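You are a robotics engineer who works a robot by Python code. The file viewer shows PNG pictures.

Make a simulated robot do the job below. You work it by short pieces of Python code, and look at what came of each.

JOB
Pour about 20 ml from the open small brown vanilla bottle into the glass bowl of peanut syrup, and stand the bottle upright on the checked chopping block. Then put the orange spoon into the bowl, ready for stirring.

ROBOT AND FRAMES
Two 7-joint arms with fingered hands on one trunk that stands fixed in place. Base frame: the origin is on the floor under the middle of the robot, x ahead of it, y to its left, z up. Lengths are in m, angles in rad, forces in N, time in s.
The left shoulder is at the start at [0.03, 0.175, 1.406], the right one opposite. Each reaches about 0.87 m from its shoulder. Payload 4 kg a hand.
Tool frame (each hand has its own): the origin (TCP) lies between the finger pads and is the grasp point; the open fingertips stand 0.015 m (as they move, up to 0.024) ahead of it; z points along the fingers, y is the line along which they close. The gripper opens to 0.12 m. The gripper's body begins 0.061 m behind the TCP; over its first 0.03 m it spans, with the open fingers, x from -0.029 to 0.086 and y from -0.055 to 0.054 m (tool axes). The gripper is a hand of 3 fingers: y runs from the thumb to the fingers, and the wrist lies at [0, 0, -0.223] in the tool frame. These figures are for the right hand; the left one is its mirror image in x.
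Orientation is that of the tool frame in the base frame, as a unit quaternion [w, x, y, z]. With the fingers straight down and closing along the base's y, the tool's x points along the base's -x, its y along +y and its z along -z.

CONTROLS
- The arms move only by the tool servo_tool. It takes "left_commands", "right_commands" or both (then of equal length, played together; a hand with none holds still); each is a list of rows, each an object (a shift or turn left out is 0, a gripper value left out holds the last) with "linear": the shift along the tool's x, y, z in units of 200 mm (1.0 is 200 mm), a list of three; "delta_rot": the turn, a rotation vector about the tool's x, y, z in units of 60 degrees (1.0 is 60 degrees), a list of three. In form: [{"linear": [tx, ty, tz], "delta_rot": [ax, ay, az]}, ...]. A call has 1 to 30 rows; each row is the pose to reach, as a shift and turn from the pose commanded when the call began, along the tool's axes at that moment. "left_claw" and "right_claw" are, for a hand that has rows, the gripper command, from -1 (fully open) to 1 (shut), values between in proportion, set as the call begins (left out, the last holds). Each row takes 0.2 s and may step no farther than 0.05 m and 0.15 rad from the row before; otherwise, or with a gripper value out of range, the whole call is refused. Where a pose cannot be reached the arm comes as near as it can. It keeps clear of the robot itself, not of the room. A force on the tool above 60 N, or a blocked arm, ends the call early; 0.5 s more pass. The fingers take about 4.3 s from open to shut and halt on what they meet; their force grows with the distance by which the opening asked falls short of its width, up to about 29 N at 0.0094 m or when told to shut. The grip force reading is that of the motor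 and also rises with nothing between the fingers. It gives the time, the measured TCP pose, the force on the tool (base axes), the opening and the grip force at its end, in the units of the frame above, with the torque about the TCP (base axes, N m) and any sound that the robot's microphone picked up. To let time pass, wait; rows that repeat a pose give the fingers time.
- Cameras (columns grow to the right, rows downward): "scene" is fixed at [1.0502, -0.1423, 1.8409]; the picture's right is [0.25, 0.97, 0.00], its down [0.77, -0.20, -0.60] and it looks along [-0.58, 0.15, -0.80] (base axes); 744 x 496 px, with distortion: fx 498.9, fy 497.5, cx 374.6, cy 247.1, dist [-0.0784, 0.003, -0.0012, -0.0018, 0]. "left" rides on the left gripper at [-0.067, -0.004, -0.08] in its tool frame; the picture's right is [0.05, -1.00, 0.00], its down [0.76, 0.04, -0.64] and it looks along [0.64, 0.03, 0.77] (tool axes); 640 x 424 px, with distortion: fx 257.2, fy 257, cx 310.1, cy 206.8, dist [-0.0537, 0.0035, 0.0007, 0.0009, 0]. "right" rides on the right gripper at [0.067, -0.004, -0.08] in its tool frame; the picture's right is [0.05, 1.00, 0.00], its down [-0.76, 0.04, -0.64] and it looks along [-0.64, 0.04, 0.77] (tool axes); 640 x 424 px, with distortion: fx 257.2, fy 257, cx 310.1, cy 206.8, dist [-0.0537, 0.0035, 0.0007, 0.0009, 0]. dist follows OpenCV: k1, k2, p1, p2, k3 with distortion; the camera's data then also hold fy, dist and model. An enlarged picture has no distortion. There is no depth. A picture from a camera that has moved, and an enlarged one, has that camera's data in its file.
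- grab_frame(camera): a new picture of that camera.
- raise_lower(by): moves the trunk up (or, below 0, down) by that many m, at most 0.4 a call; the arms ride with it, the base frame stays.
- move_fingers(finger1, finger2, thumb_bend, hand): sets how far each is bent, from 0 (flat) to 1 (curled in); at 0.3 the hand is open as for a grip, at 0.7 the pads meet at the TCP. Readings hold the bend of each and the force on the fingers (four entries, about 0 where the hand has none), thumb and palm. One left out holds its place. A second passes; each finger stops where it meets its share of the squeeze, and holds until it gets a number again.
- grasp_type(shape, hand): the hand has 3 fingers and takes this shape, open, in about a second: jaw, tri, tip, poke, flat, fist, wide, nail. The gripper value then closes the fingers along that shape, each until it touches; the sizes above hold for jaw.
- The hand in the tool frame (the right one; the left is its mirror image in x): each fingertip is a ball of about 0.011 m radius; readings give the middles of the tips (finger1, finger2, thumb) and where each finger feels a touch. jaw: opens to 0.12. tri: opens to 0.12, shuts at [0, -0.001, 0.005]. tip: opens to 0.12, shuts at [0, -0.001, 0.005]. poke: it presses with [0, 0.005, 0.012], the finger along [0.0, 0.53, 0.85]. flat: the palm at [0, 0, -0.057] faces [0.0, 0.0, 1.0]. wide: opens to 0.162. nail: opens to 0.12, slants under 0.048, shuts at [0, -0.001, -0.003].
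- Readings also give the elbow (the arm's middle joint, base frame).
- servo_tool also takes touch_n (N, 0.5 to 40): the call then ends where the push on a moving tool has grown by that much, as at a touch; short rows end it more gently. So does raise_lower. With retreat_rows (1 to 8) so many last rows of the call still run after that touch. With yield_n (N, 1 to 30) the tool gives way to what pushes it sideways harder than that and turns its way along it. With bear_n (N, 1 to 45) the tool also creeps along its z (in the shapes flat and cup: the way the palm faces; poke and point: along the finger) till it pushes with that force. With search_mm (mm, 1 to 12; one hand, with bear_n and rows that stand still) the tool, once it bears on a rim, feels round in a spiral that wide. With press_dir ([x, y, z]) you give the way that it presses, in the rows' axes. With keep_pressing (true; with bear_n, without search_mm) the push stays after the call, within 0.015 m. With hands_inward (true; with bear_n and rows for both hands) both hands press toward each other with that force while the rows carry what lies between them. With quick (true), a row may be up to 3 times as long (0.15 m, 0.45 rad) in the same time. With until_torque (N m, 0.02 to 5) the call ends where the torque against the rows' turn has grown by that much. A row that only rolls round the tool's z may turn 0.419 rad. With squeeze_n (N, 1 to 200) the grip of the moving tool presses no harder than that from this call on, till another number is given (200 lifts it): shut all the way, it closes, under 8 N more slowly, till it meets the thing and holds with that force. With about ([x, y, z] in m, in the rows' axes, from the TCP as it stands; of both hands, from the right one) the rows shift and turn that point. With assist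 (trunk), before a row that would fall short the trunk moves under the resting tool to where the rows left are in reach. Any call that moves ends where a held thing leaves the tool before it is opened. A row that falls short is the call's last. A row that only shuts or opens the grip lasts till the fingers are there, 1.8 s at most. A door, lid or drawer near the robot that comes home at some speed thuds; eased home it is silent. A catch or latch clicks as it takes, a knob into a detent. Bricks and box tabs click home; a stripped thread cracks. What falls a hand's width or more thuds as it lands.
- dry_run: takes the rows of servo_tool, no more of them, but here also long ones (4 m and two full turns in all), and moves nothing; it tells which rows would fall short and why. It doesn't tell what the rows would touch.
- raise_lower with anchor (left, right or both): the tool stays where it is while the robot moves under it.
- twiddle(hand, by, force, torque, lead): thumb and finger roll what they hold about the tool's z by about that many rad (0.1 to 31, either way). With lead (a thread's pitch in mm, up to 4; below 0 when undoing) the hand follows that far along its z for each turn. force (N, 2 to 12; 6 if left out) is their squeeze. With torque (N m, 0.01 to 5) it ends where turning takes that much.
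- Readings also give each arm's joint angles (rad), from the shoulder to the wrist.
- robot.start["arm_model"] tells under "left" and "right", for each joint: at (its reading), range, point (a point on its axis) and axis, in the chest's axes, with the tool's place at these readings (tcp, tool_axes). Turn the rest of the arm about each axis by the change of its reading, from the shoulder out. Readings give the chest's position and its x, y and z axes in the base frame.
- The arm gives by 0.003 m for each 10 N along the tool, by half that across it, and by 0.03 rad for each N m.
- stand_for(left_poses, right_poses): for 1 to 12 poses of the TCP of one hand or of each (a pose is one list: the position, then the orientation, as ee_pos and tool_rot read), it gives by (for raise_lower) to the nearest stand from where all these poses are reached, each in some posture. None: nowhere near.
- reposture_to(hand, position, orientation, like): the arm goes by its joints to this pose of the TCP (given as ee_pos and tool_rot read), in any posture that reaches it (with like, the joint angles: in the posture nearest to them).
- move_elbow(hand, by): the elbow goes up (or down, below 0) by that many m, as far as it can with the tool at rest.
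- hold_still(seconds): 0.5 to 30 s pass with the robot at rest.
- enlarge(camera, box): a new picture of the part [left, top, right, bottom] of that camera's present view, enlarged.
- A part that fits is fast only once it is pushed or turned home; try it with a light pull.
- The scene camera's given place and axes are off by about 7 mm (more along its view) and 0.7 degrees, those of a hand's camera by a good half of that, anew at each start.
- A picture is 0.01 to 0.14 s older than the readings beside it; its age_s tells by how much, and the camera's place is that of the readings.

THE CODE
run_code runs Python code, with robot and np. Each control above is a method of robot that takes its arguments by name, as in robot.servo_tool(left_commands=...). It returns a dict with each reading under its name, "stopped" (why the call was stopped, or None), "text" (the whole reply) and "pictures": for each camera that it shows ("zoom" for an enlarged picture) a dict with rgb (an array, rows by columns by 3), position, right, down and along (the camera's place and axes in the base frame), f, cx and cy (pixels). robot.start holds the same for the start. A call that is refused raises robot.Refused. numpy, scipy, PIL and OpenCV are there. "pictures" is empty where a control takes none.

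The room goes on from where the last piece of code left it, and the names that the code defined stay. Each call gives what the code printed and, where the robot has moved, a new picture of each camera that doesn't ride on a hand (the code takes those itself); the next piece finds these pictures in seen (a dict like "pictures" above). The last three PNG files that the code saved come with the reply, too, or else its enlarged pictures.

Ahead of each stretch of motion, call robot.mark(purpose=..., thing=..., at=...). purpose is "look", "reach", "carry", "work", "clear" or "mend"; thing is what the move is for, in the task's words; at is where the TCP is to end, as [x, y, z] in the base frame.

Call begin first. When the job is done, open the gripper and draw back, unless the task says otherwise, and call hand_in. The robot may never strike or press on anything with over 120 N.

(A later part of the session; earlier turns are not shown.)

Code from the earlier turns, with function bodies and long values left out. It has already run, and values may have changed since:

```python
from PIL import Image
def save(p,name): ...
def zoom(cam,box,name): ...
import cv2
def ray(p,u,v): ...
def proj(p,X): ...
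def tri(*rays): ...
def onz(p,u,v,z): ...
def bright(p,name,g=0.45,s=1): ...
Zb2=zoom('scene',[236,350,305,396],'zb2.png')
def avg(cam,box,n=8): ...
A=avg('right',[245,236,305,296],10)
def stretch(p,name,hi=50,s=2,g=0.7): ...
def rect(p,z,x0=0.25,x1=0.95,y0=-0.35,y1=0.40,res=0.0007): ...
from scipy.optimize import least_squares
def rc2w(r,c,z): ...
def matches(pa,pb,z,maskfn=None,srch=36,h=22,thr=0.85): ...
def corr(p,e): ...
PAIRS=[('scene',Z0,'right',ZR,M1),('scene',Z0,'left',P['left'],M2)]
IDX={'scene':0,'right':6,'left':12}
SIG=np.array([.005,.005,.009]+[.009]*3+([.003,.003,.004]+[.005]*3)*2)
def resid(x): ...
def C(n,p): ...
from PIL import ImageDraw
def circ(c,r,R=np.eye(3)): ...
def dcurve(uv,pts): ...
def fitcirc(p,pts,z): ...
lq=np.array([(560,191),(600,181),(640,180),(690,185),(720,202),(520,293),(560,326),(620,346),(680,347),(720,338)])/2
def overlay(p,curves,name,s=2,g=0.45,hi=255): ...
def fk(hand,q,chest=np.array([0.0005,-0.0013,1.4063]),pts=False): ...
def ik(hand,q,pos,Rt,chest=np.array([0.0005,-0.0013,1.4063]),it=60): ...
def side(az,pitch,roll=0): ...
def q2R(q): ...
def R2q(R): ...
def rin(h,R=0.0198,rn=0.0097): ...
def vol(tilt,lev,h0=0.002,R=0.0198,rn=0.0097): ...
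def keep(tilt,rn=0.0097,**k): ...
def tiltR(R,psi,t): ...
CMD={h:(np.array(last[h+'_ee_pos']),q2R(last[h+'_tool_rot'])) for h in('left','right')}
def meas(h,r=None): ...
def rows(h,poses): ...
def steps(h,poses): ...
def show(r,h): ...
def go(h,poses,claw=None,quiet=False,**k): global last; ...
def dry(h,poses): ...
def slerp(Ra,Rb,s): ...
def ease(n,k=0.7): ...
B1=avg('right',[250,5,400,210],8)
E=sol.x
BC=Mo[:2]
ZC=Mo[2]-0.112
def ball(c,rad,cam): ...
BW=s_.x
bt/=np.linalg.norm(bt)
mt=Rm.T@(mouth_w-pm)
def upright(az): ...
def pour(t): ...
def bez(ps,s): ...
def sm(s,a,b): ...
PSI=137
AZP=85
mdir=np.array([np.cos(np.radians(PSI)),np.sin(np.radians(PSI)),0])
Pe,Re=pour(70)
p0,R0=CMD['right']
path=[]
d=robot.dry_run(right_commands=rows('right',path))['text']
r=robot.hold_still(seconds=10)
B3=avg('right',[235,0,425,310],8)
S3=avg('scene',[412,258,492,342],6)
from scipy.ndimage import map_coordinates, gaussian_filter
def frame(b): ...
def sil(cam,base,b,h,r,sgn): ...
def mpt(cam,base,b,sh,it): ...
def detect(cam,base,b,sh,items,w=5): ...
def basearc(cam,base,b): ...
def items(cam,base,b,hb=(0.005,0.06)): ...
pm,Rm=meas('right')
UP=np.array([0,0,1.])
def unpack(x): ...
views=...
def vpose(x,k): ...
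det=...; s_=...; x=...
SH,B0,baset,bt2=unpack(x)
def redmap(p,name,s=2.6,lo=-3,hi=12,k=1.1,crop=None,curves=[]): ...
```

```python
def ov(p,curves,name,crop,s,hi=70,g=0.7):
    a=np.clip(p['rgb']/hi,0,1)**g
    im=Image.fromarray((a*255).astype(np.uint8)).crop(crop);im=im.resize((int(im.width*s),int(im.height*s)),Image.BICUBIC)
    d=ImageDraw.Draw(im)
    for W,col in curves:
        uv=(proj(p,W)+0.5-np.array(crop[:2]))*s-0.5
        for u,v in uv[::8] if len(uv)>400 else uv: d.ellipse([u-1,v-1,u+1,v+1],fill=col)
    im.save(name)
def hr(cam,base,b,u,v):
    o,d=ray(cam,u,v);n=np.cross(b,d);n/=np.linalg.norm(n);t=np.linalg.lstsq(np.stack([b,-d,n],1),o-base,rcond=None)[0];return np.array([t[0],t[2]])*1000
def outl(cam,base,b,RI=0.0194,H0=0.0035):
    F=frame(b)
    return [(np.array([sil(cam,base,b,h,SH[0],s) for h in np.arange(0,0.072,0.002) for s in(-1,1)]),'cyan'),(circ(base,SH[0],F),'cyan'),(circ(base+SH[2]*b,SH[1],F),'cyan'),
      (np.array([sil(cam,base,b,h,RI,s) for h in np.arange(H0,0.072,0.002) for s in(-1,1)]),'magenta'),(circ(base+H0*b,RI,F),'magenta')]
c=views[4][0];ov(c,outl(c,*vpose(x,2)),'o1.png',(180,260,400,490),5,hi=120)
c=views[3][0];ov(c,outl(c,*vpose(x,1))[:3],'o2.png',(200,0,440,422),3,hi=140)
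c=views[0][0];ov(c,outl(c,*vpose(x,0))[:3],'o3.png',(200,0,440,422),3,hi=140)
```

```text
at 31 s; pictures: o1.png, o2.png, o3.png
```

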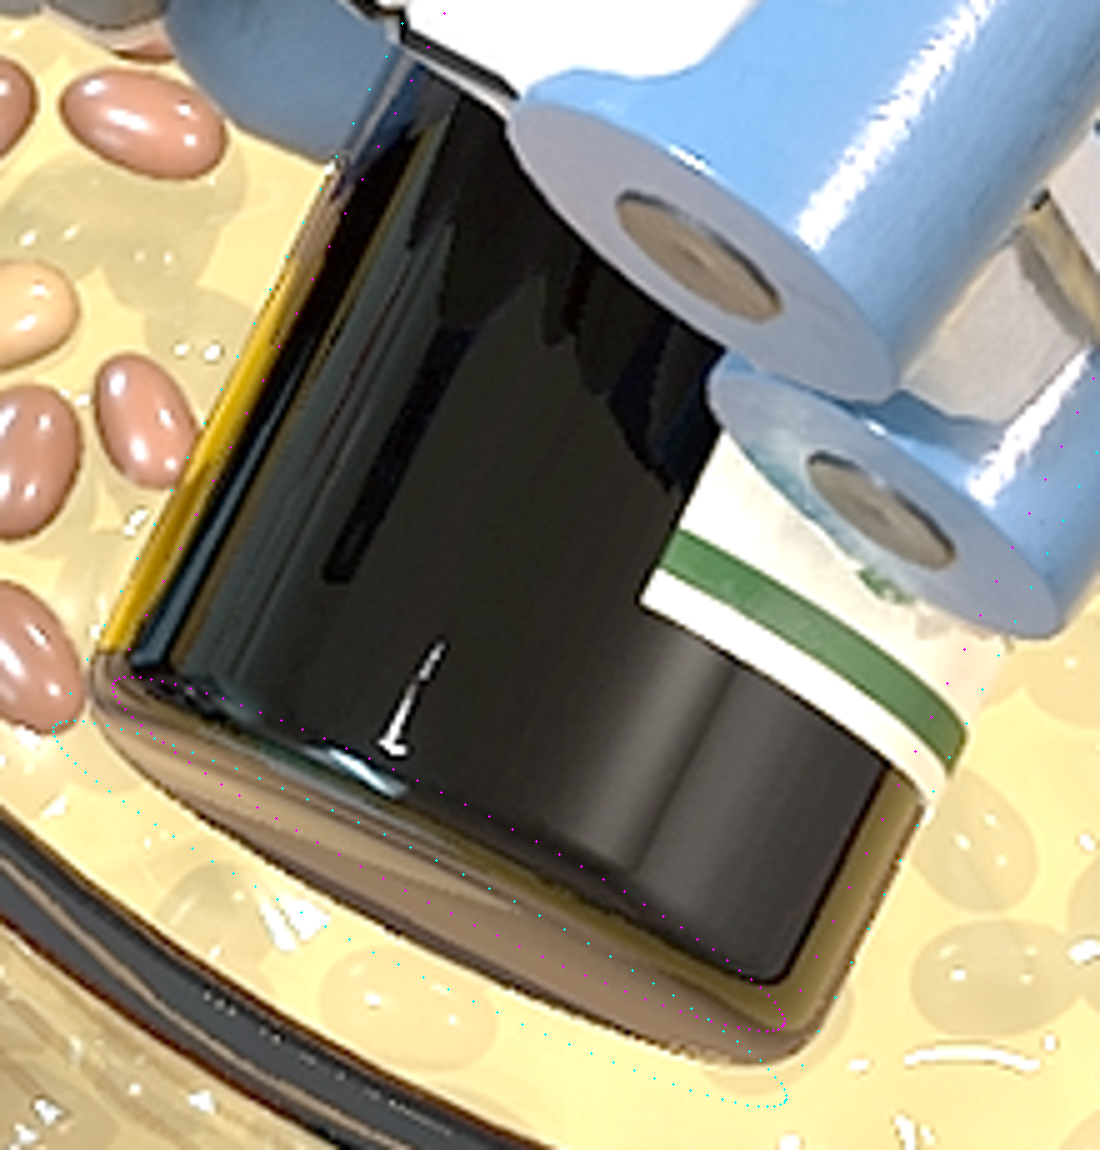

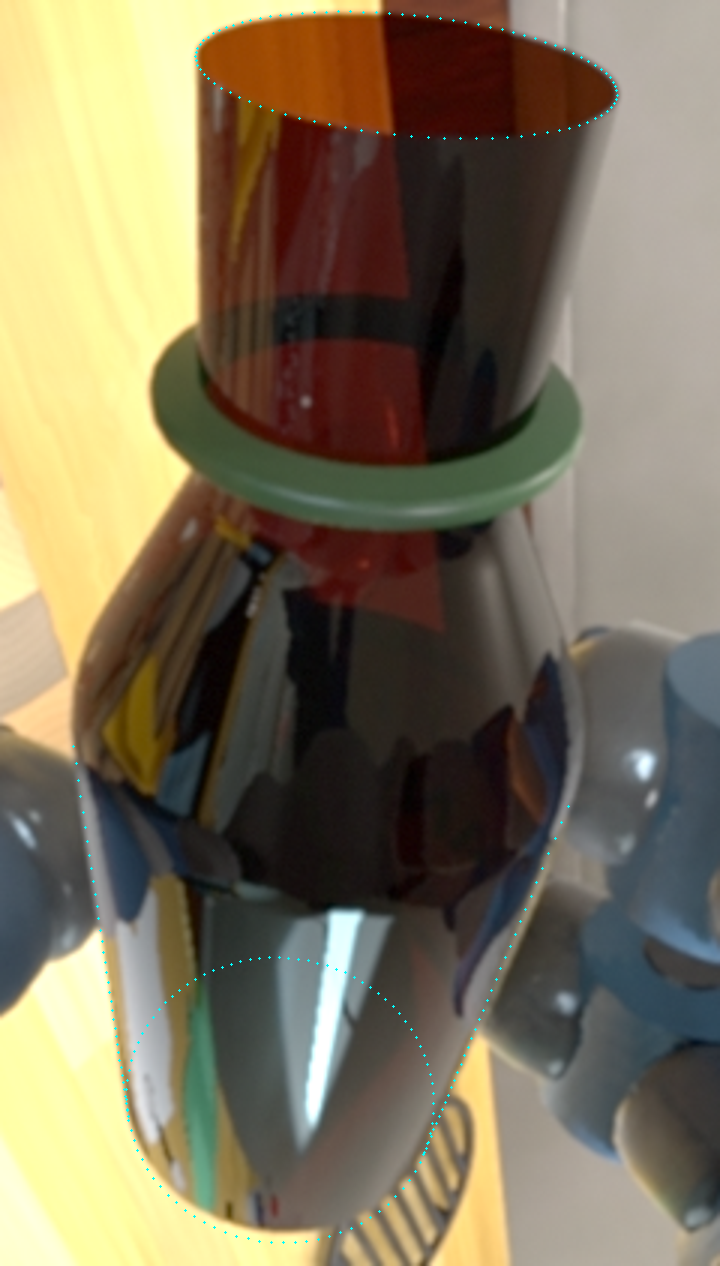

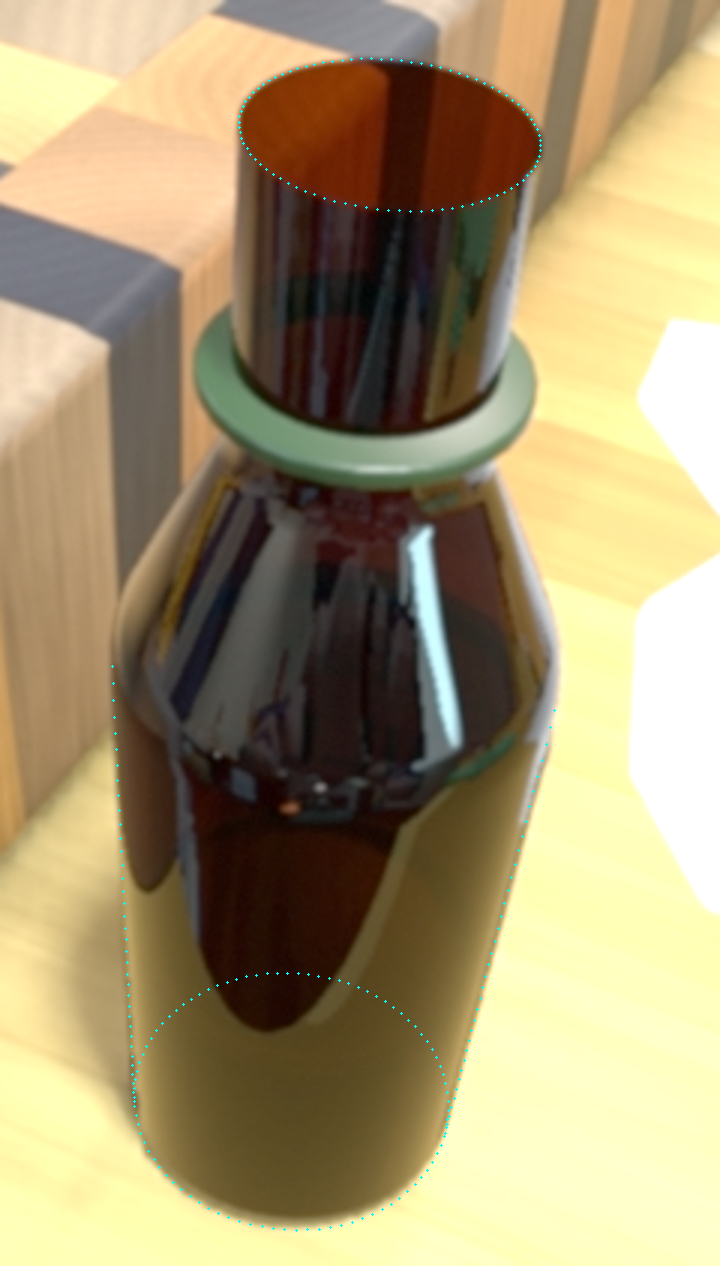

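```python
def mpt(cam,base,b,sh,it):
    k=it[0]
    if k=='body': return sil(cam,base,b,it[1],sh[0],it[2]),b
    if k=='neck': return sil(cam,base,b,it[1],sh[1],it[2]),b
    F=frame(b);a=it[1];e=F[:,0]*np.cos(a)+F[:,1]*np.sin(a);t=np.cross(b,e)
    if k=='mouth': return base+sh[2]*b+sh[1]*e,t
    rr=0.002;c=base+rr*b+(sh[0]-rr)*e;n=np.cross(t,c-cam['position']);n/=np.linalg.norm(n)
    if n@(0.3*e-b)<0:n=-n
    return c+rr*n,t
def camR(p): return np.stack([p['right'],p['down'],p['along']],1)
raw=[('right',B1,0,(0.005,0.06)),('right',A,0,(0.02,0.06)),('scene',Zb2,0,(0.005,0.06)),('right',B3,1,(0.004,0.03)),('scene',S3,1,(0.004,0.012))]
# y: E(19), shape(3), B0(3), held base world(3), held axis(2), hand pose noise for 3 stands (18)
bw=Rm@bt2
y=np.r_[E,0.021,0.0105,0.1125,B0[:2],0.9125,pm+Rm@baset+0.0015*bw,np.arccos(bw[2]),np.arctan2(bw[1],bw[0]),np.zeros(18)]
def stand(p): return int(np.argmin([np.linalg.norm(p['position']-q['position']) for q in (A,B1,B3)]))
def CY(y,n,p):
    q=corr(p,y[IDX[n]:IDX[n]+6])
    if n=='right': k=stand(p);q=corr(q,y[30+6*k:36+6*k])
    return q
def ypose(y,k): return (y[22:25],UP) if k==0 else (y[25:28],np.array([np.sin(y[28])*np.cos(y[29]),np.sin(y[28])*np.sin(y[29]),np.cos(y[28])]))
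PAIRS2=[(a,b,c,d,M[::max(1,len(M)//15)]) for a,b,c,d,M in PAIRS]
def fy(y):
    o=list(y[:18]/SIG)+list(y[30:]/np.tile([.0007]*3+[.002]*3,3))
    for na,pa,nb,pb,M in PAIRS2:
        qa,qb=CY(y,na,pa),CY(y,nb,pb)
        for ua,ub,*_ in M: o+=list((onz(qa,*ua,y[18])-onz(qb,*ub,y[18]))[:2]/0.0005)
    for (n,p,k,hb),D in zip(raw,det):
        c=CY(y,n,p);base,b=ypose(y,k)
        o+=[(proj(c,mpt(c,base,b,y[19:22],it)[0])[0]-uv)@n_/1.0 for it,uv,n_ in D]
    return np.array(o)
det=[]
for (c,k,hb),(n,p,_,hb2) in zip(views,raw):
    base,b=vpose(x,k);sh=x[:3].copy();dl=0.002 if k==2 else 0.0005;sh[2]-=dl
    det.append(detect(c,base+dl*b,b,sh,items(c,base+dl*b,b,hb2),5))
for it_ in range(2):
    s_=least_squares(fy,y,loss='soft_l1',x_scale=0.001,max_nfev=15);y=s_.x
    print(y[:12]*1000,y[18],y[19:22]*1000,y[22:28],np.degrees(y[28:30]),y[30:]*1000,np.median(np.abs(s_.fun[-200:])))
    det=[detect(CY(y,n,p),*ypose(y,k),y[19:22],items(CY(y,n,p),*ypose(y,k),hb),3) for n,p,k,hb in raw]
sd=np.sqrt(np.diag(np.linalg.inv(s_.jac.T@s_.jac)));print(sd[18:28]*1000,np.degrees(sd[28:30]))
SH=y[19:22]
c=CY(y,'scene',S3);ov(c,outl(c,*ypose(y,1),0.0187,0.0035),'o1.png',(180,260,400,490),5,hi=120)
for uv in [(135,655),(205,510),(280,360),(790,975),(850,835),(880,775),(770,983),(650,932),(500,850),(105,650),(215,425),(860,935),(905,840)]: print(uv,hr(c,*ypose(y,1),180+uv[0]/5-.4,260+uv[1]/5-.4))
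c=CY(y,'right',B3);ov(c,outl(c,*ypose(y,1))[:3],'o2.png',(200,0,440,422),3,hi=140)
```

```text
[-1.3451 -9.3408  5.6657 -8.2084  0.911  -6.272  -4.3595 -3.8657  1.333
 -0.0143 -2.7396 -1.7868] 0.9725213384185203 [ 21.058   10.4555 113.1047] [ 0.6417 -0.2345  0.9128  0.7213  0.0396  1.1478] [ 70.7247 136.3862] [-0.0062  0.0106  0.2168 -0.804   0.0381  1.5783 -0.2001  0.1333 -0.7848
  0.3741 -1.3691 -1.1255  0.0647 -0.2937  0.4109  0.3824  0.7558 -0.5467] 0.41058189251810984
[-0.4562 -9.2769  5.8111 -8.3522  0.0536 -5.9056 -4.2595 -3.8631  1.4903
  0.0575 -2.7275 -1.8485] 0.9723908672050552 [ 21.0755  10.4695 113.0535] [ 0.6418 -0.2345  0.9127  0.7215  0.0397  1.1478] [ 70.7204 136.3335] [-0.0221 -0.0083  0.2506 -0.9102 -0.1057  1.5419 -0.2365  0.1495 -0.8118
  0.2966 -1.1839 -1.1325  0.1145 -0.289   0.3851  0.5651  0.7976 -0.5309] 0.3512896628608039
[1.4969 0.0589 0.0346 0.3095 1.3442 0.938  1.4454 1.8591 1.0598 1.1102] [0.1643 0.1239]
(135, 655) [ 4.2746 19.0449]
(205, 510) [12.8124 19.1042]
(280, 360) [21.7532 19.0447]
(790, 975) [  4.8022 -18.5397]
(850, 835) [ 12.7983 -18.2237]
(880, 775) [ 16.3375 -18.2861]
(770, 983) [  3.9593 -17.7937]
(650, 932) [  3.5399 -11.1266]
(500, 850) [ 3.8487 -2.3536]
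(105, 650) [ 3.7836 20.559 ]
(215, 425) [17.0835 20.5926]
(860, 935) [  8.3158 -20.8874]
(905, 840) [ 13.8453 -20.875 ]
at 31 s; pictures: o1.png, o2.png
```

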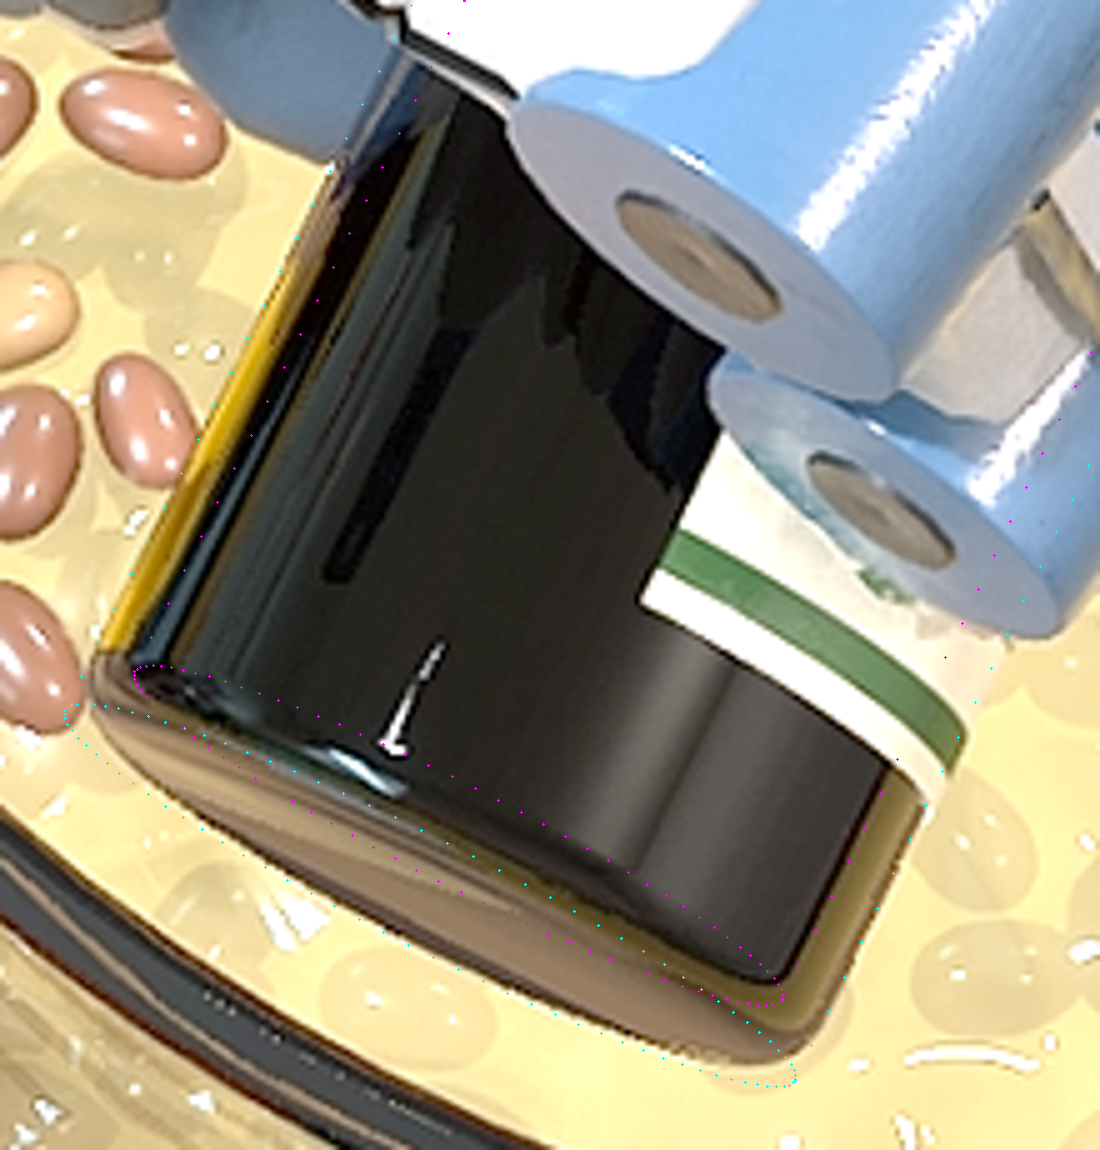

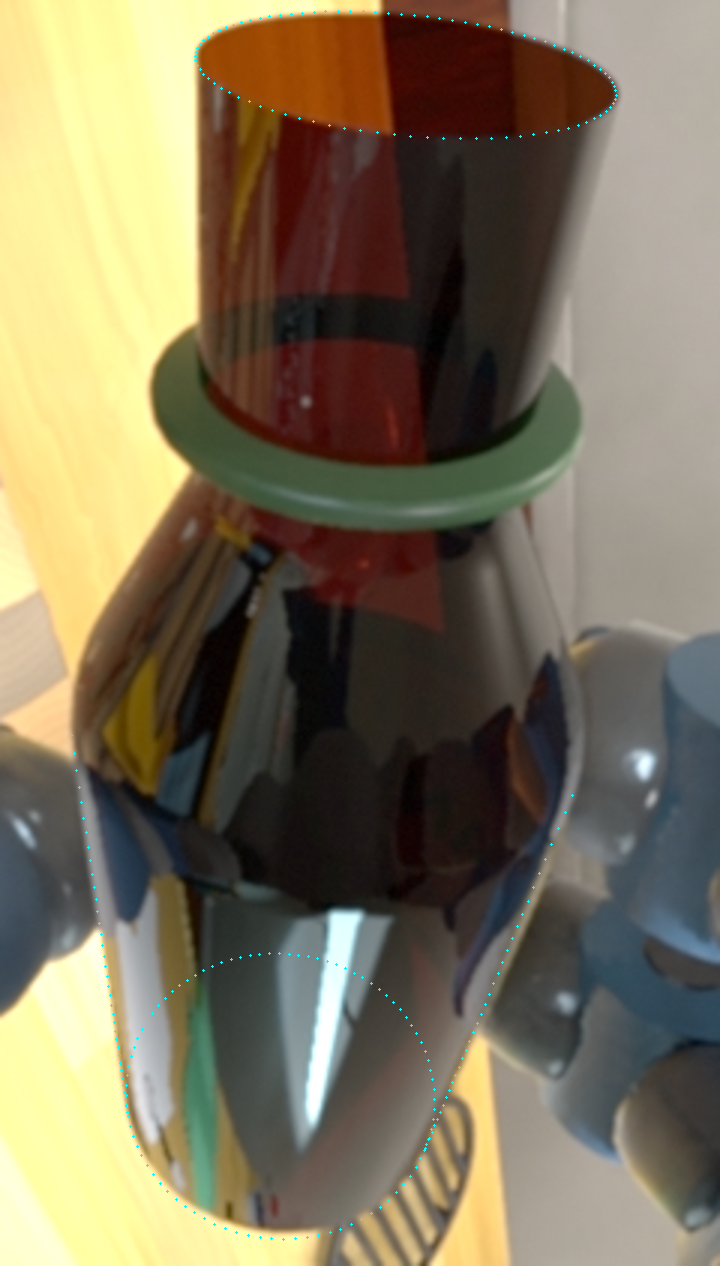

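```python
E[:19]=y[:19];Y0=y.copy()
cA=CY(y,'right',A);b0=y[22:25]
s_=least_squares(lambda v:[np.linalg.norm(onz(cA,u-.25,w-.25,b0[2]+v[0])[:2]-b0[:2])-v[1] for u,w in lq],[0.031,0.0195]);print(s_.x,s_.fun)
cB1=CY(y,'right',B1)
print([ (z_,[round(np.linalg.norm(onz(cB1,200+u/3-.33,w/3-.33,b0[2]+z_)[:2]-b0[:2]),4) for u,w in[(290,817),(230,828),(400,852),(445,905)]]) for z_ in(0.031,0.032,0.033)])
def env(cam,base,b,hs,rs,n=60):
    out=[]
    for h in np.linspace(hs[0],hs[-1],n):
        r=np.interp(h,hs,rs);sl=(np.interp(h+1e-4,hs,rs)-np.interp(h-1e-4,hs,rs))/2e-4
        c=base+h*b;d=cam['position']-c;a=d@b;d=d-a*b;D=np.linalg.norm(d);u=d/D;v=np.cross(b,u);ca=(r+sl*a)/D
        if abs(ca)<1: out+=[c+r*(ca*u+s*np.sqrt(1-ca*ca)*v) for s in(-1,1)]
    return np.array(out)
HS=[0,0.070,0.095,0.113];RS=[0.021,0.021,0.0105,0.0105]
PR=dict(R=0.0194,rn=0.009,h0=0.0035,h1=0.070,h2=0.095,H=0.113)
def rin(h,P=PR): return np.interp(h,[0,P['h1'],P['h2'],P['H']],[P['R'],P['R'],P['rn'],P['rn']])
def vol(tilt,lev,P=PR):
    h=np.linspace(P['h0'],P['H'],2201);r=rin(h,P);t=np.radians(tilt)
    d=np.clip((lev-h*np.cos(t))/max(np.sin(t),1e-6)/r,-1,1)
    return np.trapezoid(r*r*(np.pi-np.arccos(d)+d*np.sqrt(1-d*d)),h)*1e6
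def keep(tilt,P=PR): t=np.radians(tilt);return vol(tilt,max(P['H']*np.cos(t),P['h2']*np.cos(t))-P['rn']*np.sin(t),P)
from scipy.optimize import brentq
def surf(base,b,V,P=PR,n=70):
    t=np.arccos(b[2]);lev=brentq(lambda l:vol(np.degrees(t),l,P)-V,-0.06,0.12);u=(UP-b[2]*b)/np.sin(t);v=np.cross(b,u);out=[]
    for h in np.linspace(P['h0'],P['H'],n):
        d=(lev-h*np.cos(t))/np.sin(t);r=rin(h,P)
        if abs(d)<r: out+=[base+h*b+d*u+s*np.sqrt(r*r-d*d)*v for s in(-1,1)]
    return np.array(out)
V0=vol(0,s_.x[0]);print('V0',V0,[(t,round(keep(t),1)) for t in range(80,98)])
base,b=ypose(y,1);c=CY(y,'right',B3)
ov(c,[(env(c,base,b,HS,RS),'cyan'),(surf(base,b,V0),'lime')],'o2.png',(200,120,440,422),4.5,hi=80)
ov(cB1,[(env(cB1,b0,UP,HS,RS),'cyan')],'o3.png',(200,60,440,300),4,hi=140)
ov(cA,[(env(cA,b0,UP,HS,RS),'cyan')],'o1.png',(200,160,440,400),4,hi=140)
```

```text
[0.0322 0.0198] [ 0.0002 -0.     -0.0003  0.0005 -0.0005  0.0002  0.     -0.0001 -0.0002
  0.0001]
[(0.031, [np.float64(0.0192), np.float64(0.0193), np.float64(0.018), np.float64(0.0173)]), (0.032, [np.float64(0.0182), np.float64(0.0184), np.float64(0.0171), np.float64(0.0168)]), (0.033, [np.float64(0.0172), np.float64(0.0175), np.float64(0.0163), np.float64(0.0163)])]
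V0 33.92689248780728 [(80, np.float64(56.7)), (81, np.float64(52.9)), (82, np.float64(49.0)), (83, np.float64(45.2)), (84, np.float64(41.3)), (85, np.float64(37.5)), (86, np.float64(33.7)), (87, np.float64(30.0)), (88, np.float64(26.3)), (89, np.float64(22.8)), (90, np.float64(19.3)), (91, np.float64(16.9)), (92, np.float64(14.6)), (93, np.float64(12.4)), (94, np.float64(10.3)), (95, np.float64(8.4)), (96, np.float64(6.7)), (97, np.float64(5.3))]
at 31 s; pictures: o2.png, o3.png, o1.png
```

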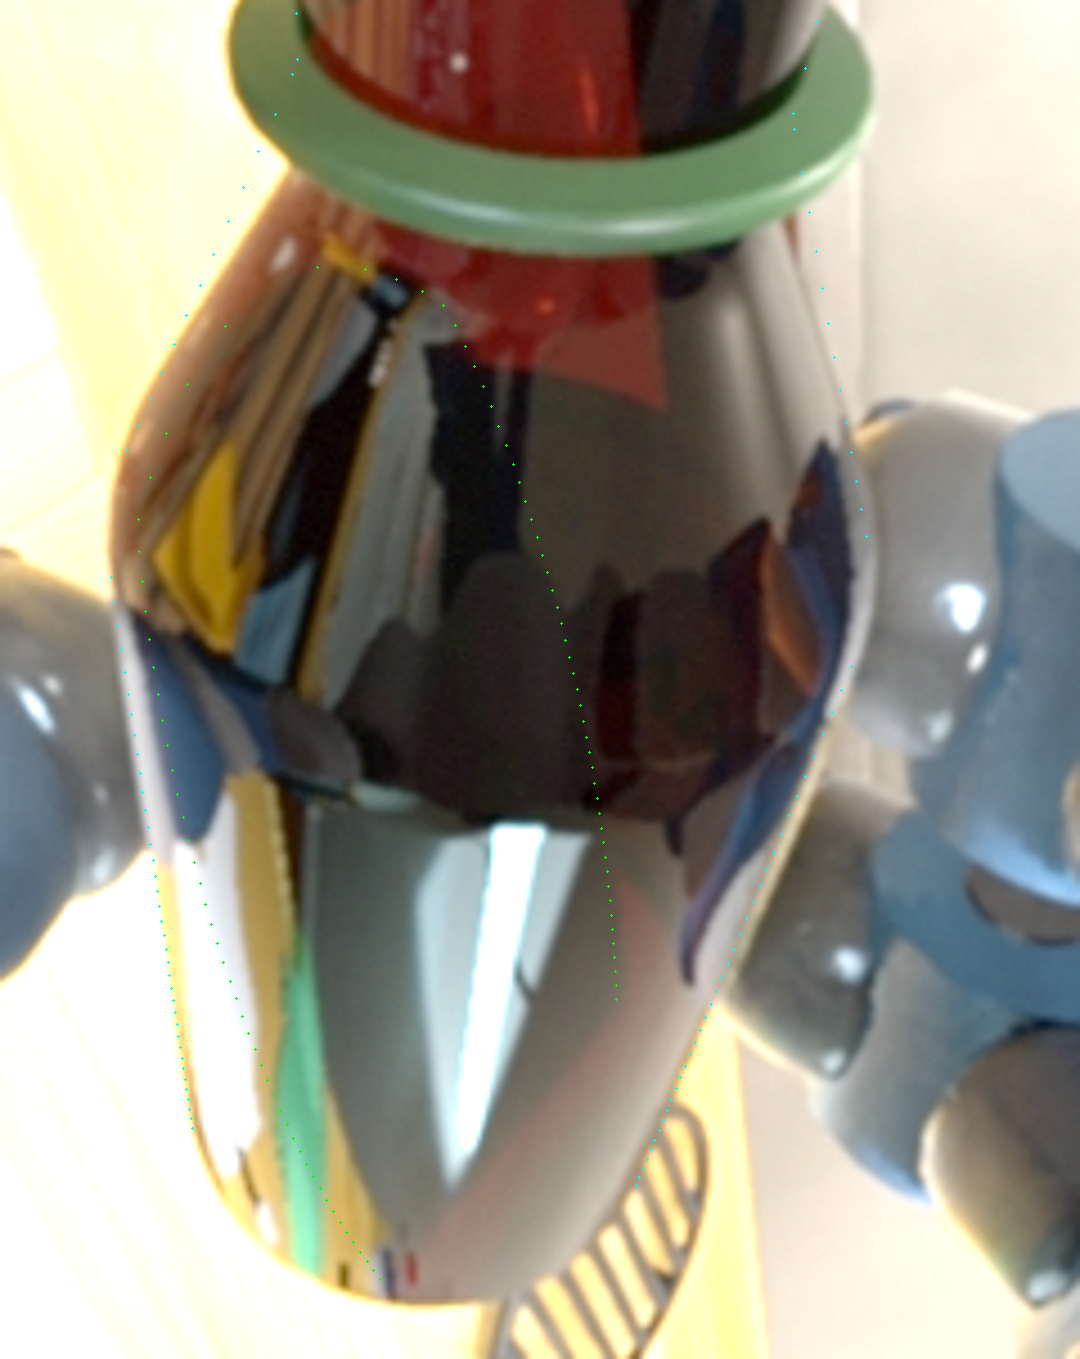

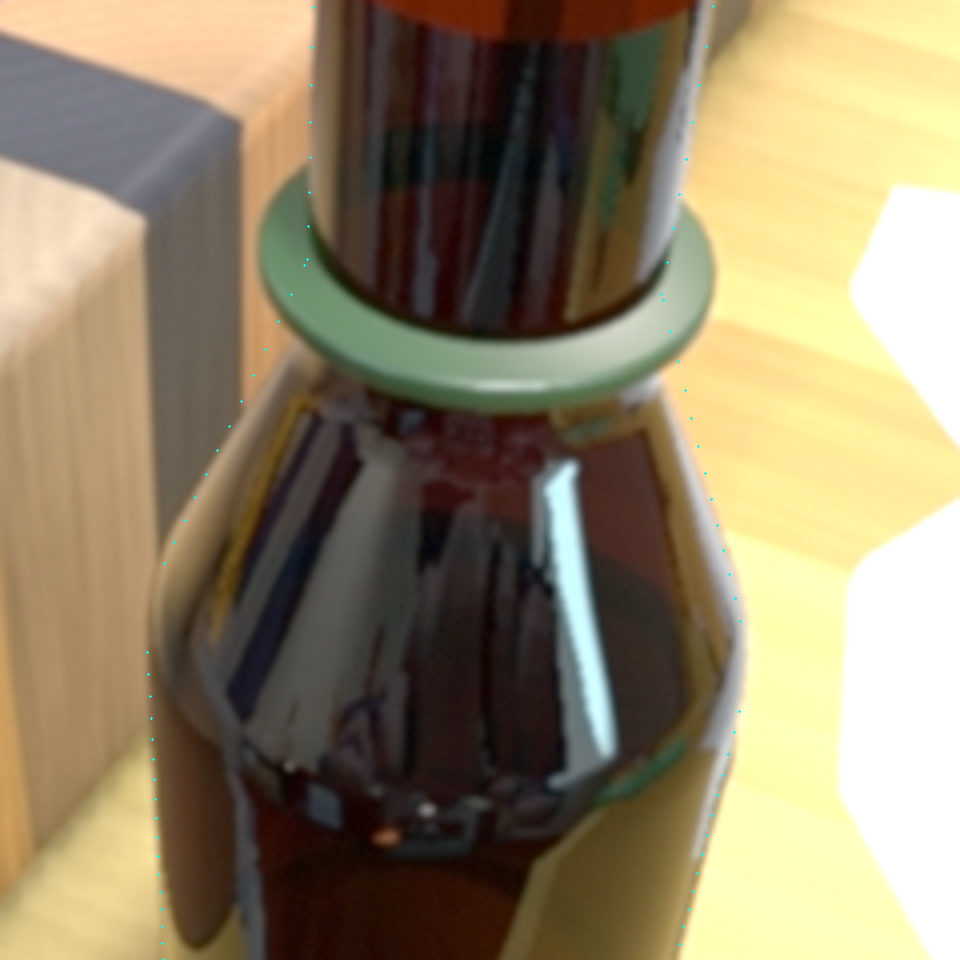

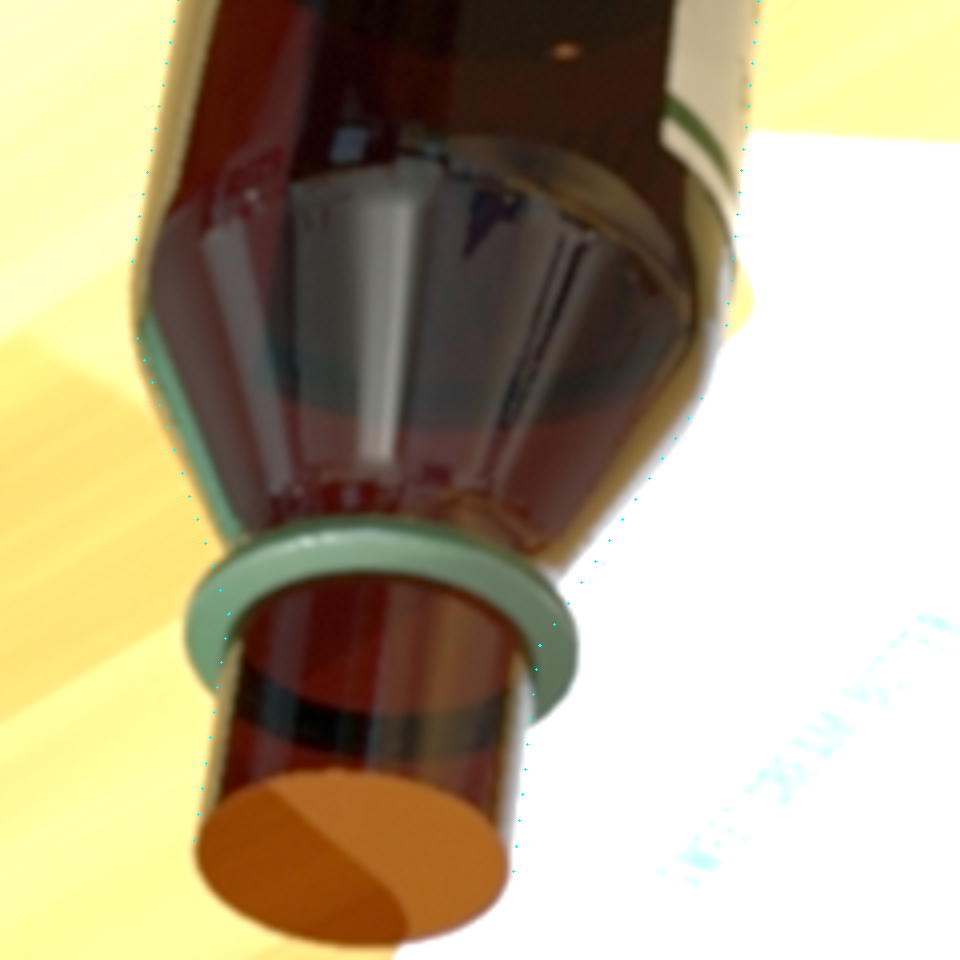

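```python
PR.update(h1=0.0705,h2=0.091)
c=CY(y,'right',B3);base,b=ypose(y,1);INCAM=(camR(c).T@(base-c['position']),camR(c).T@b)
def CR(p): return corr(corr(p,Y0[6:12]),Y0[42:48])
def bpose(p,refit=True):
    c=CR(p);base=c['position']+camR(c)@INCAM[0];b=camR(c)@INCAM[1];t0=np.degrees(np.arccos(b[2]))
    if refit:
        for w in(5,3):
            D=detect(c,base,b,SH,items(c,base,b,(0.004,0.03)),w);F=frame(b)
            g=lambda v:(base+v[:3],(b+F[:,:2]@v[3:])/np.linalg.norm(b+F[:,:2]@v[3:]))
            s=least_squares(lambda v:[(proj(c,mpt(c,*g(v),SH,it)[0])[0]-uv)@n for it,uv,n in D],np.zeros(5),loss='soft_l1',x_scale=0.001);base,b=g(s.x)
    print('tilt rigid',round(t0,2),'refit',round(np.degrees(np.arccos(b[2])),2),'mouth',base+SH[2]*b)
    return c,base,b
bpose(B3)
robot.mark(purpose='work',thing='vanilla bottle (pour into the glass bowl)',at=pour(91)[0].tolist())
r=go('right',[pour(70+11.3*s) for s in ease(7)])
R4=robot.grab_frame(camera='right')['pictures']['right'];bright(R4,'r1.png',0.7,1.5)
B4=avg('right',[235,0,425,310],6)
c,base,b=bpose(B4)
ov(c,[(surf(base,b,33.7),'lime')],'o2.png',(200,0,440,422),3.5,hi=80)
```

```text
tilt rigid 70.72 refit 70.74 mouth [0.6444 0.1134 1.1851]
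stopped None t 32.5
right_ee_pos: [0.694, 0.0664, 1.1573]
right_tool_rot: [0.182, 0.401, 0.809, 0.391]
right_force: [-0.6, -0.5, -0.4]
right_wrist_torque: [-0.02, 0.03, 0.01]
right_opening: 0.0378
right_grasp_force: 13.4
right_shape: jaw
right_bend: [0.59, 0.59, 0.57]
right_finger forces: [6.0, 6.0, 0.0, 0.0, 13.2, 0.0]
right_fingertips: [[0.0151, 0.0264, 0.0029], [-0.0154, 0.0275, 0.0044], [0.0004, -0.0314, 0.003]]
right_touch: [[0.0147, 0.02, 0.0025], [-0.0153, 0.0203, 0.0064], [0.0001, -0.0216, 0.0019]]
right_joint angles: [-0.492, 0.801, -0.272, 1.147, 0.405, 0.522, -0.686]
right_elbow: [0.2689, -0.1396, 1.3381]
right joints allow a turn about the tool's z of: [4.014, -3.142]
trunk travel left (down, up): [-0.168, 0.372]
chest position: [0.001, -0.001, 1.1067]
tilt rigid 82.0 refit 81.7 mouth [0.6442 0.1128 1.1639]
at 33 s; pictures: scene, r1.png, o2.png
```

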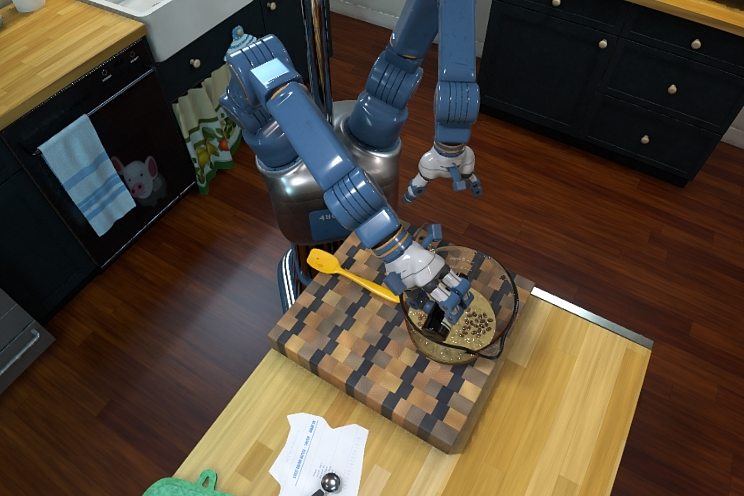

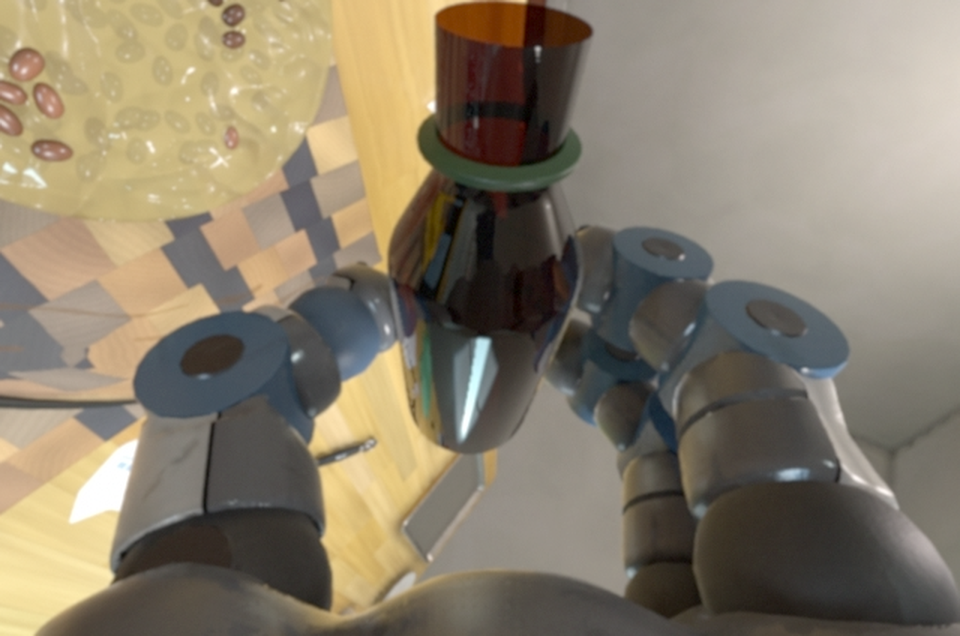

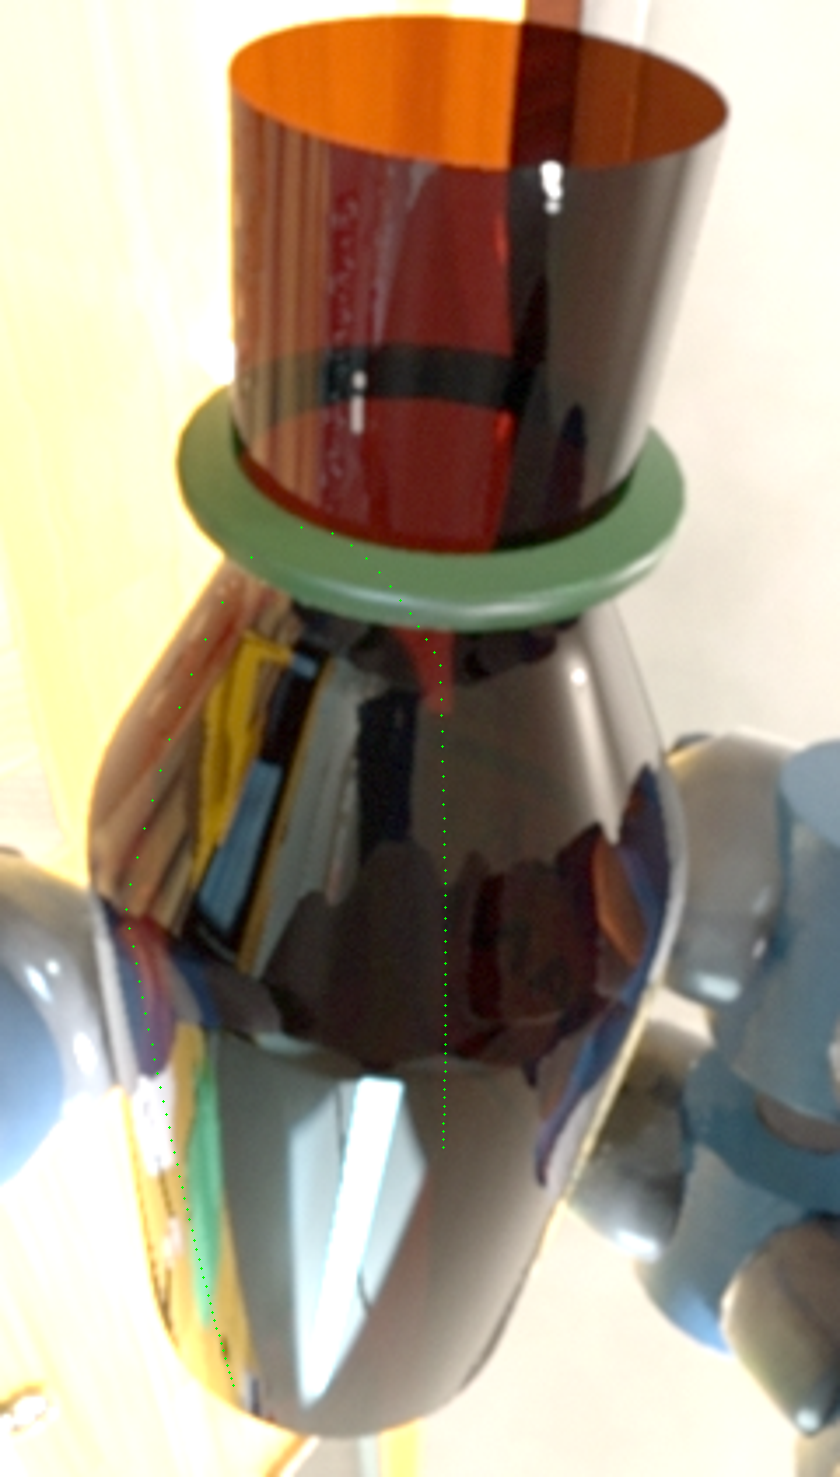

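```python
S4=avg('scene',[412,258,492,342],6);cs4=CY(Y0,'scene',S4)
ov(cs4,[(surf(base,b,33.7),'lime')]+outl(cs4,base,b)[:3],'o1.png',(170,40,520,500),3.2,hi=70)
def rmap(p,curves,name,crop,s,lo=-8,hi=25,k=1.1):
    l=(p['rgb']/255.)**2.2;d=gaussian_filter(l[...,0]-k*l[...,1],0.6);d=np.sign(d)*np.abs(d)**0.5*255
    q=dict(p);q['rgb']=np.repeat(np.clip((d-lo)/(hi-lo),0,1)[...,None]*255,3,2);ov(q,curves,name,crop,s,hi=255,g=1)
rmap(c,[(surf(base,b,33.7),'lime'),(surf(base,b,30),'red')],'o2.png',(200,120,440,422),4.5)
```

```text
at 33 s; pictures: o1.png, o2.png
```

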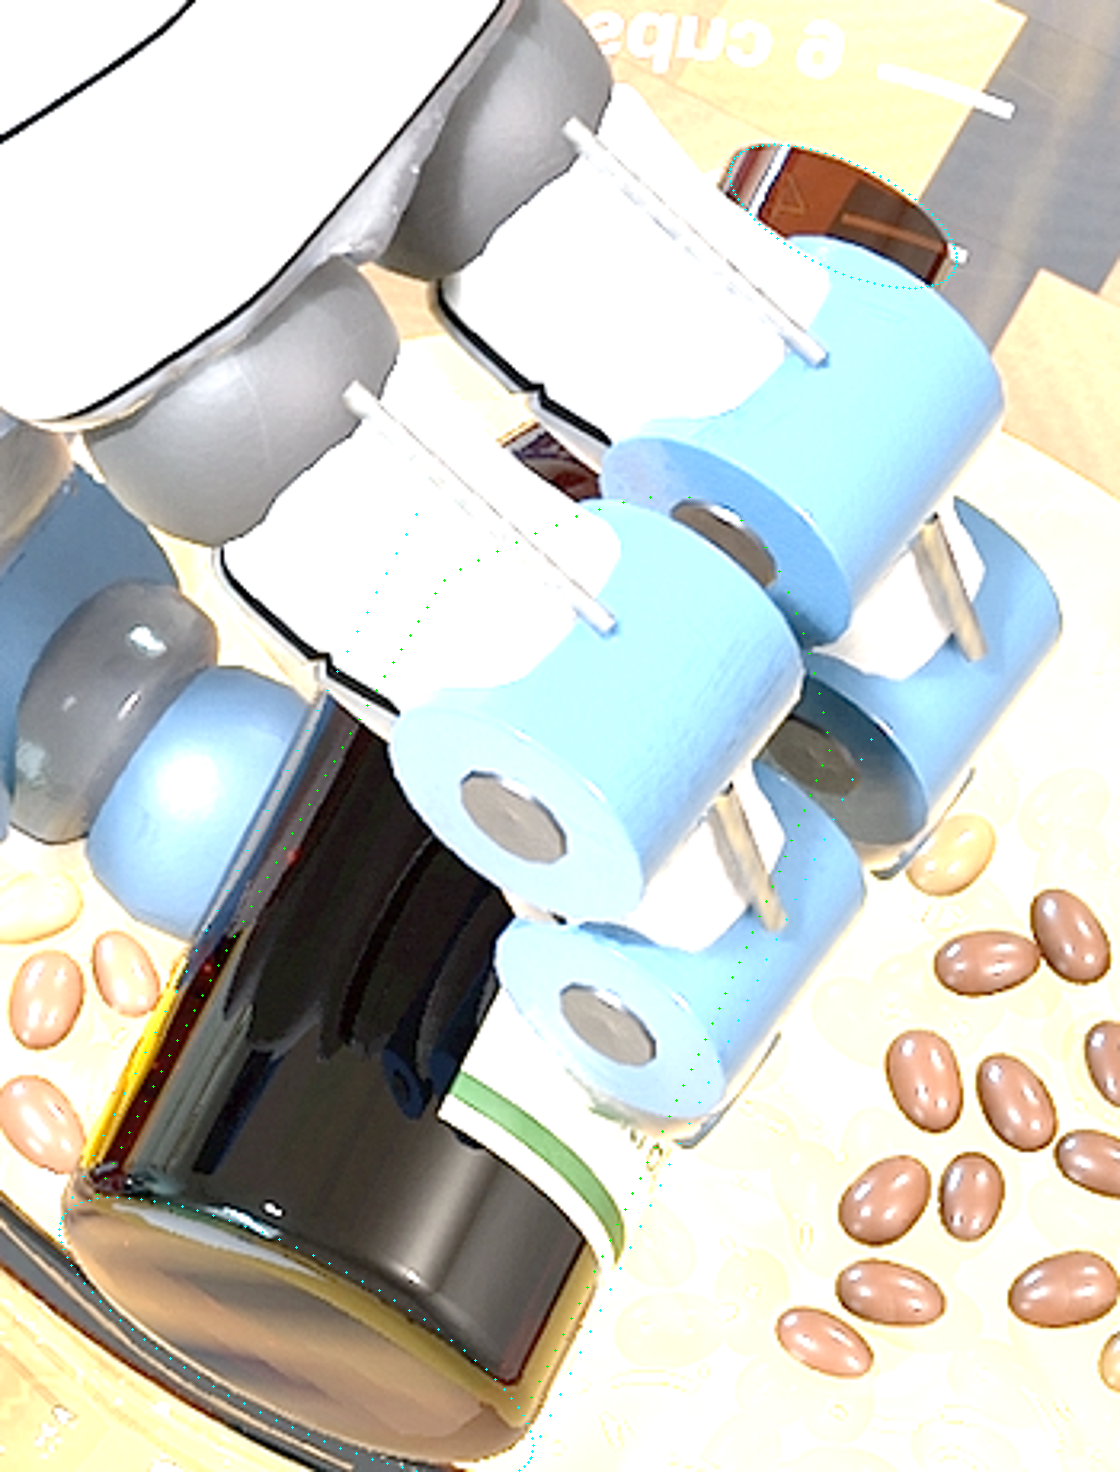

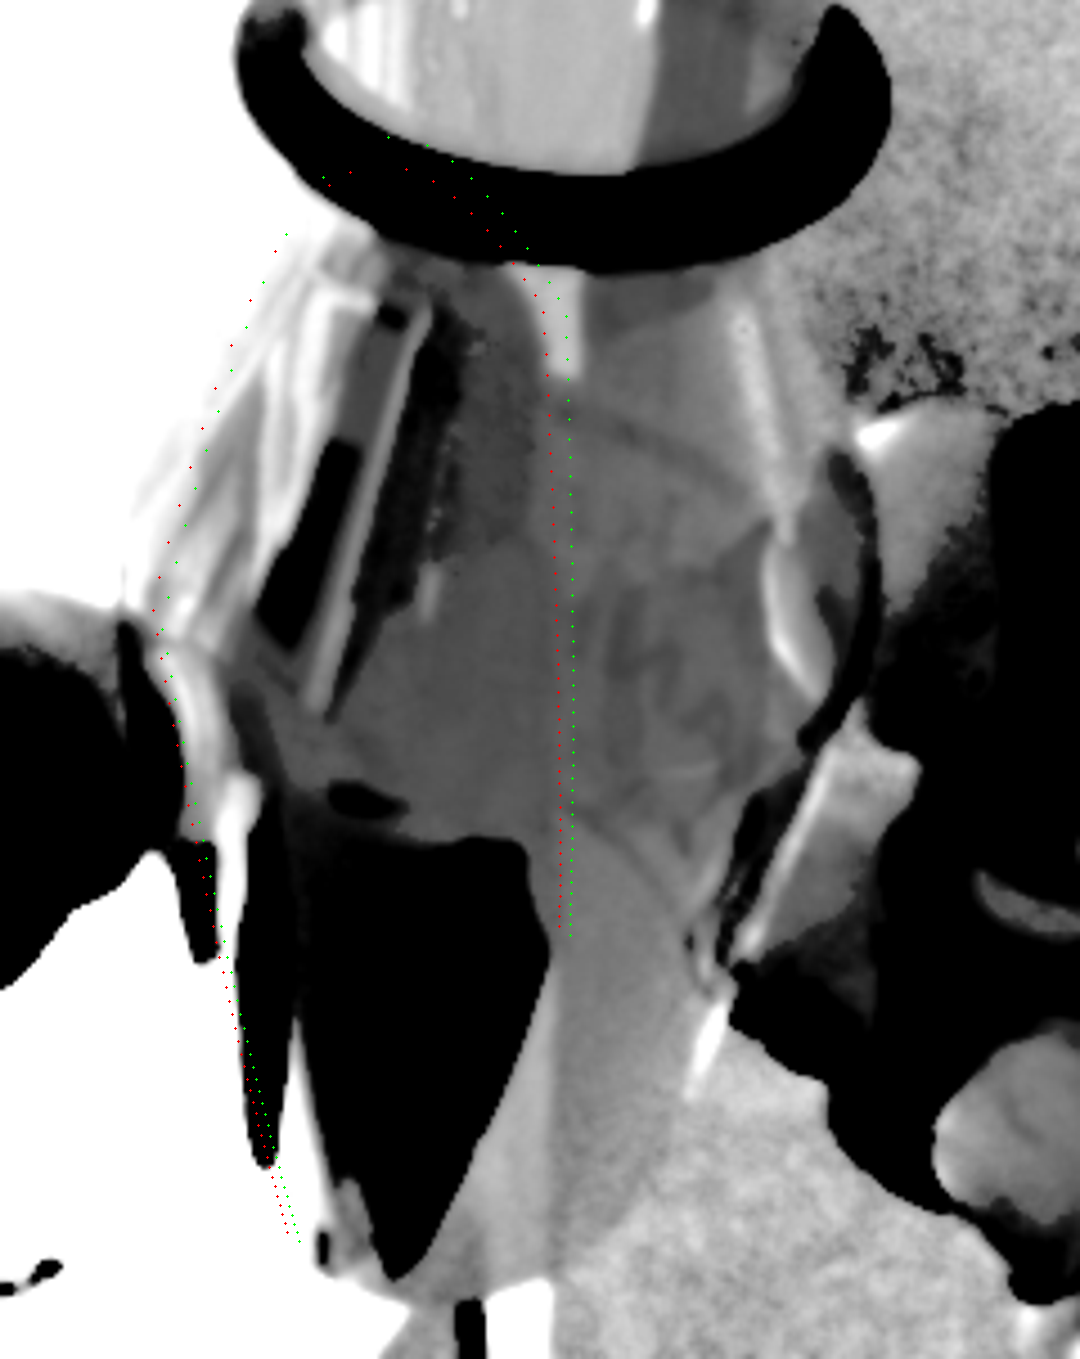

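```python
def shift(pa,pb,box):
    l,t,r_,b_=box
    a=gaussian_filter(pa['rgb'][...,1].astype(np.float32),1);b2=gaussian_filter(pb['rgb'][...,1].astype(np.float32),1)
    W=np.array([[1,0,l],[0,1,t]],np.float32)
    cc_,W=cv2.findTransformECC(a[t:b_,l:r_].copy(),b2,W,cv2.MOTION_TRANSLATION,(3,200,1e-7),None,1);return np.round(W[:,2]-[l,t],3),round(cc_,4)
print(S3['f'],shift(S3,S4,(425,315,620,480)),shift(S3,S4,(160,270,195,410)),shift(S3,S4,(590,170,680,330)))
print(S3['rgb'][300:320,520:580].mean((0,1)),S4['rgb'][300:320,520:580].mean((0,1)))
SB4=avg('scene',[395,262,525,368],6)
Image.fromarray(np.vstack([S3['rgb'],S4['rgb']]).astype(np.uint8)).resize((1116,1500),Image.LANCZOS).save('s1.png');bright(SB4,'s2.png',0.8,1.8)
```

```text
2933.1 (array([0.014, 0.031]), 0.9923) (array([-0.002,  0.224]), 0.6762) (array([-0.001,  0.166]), 0.9981)
[121.7662 106.5736  67.3081] [121.705  106.484   67.2524]
at 33 s; pictures: s1.png, s2.png
```

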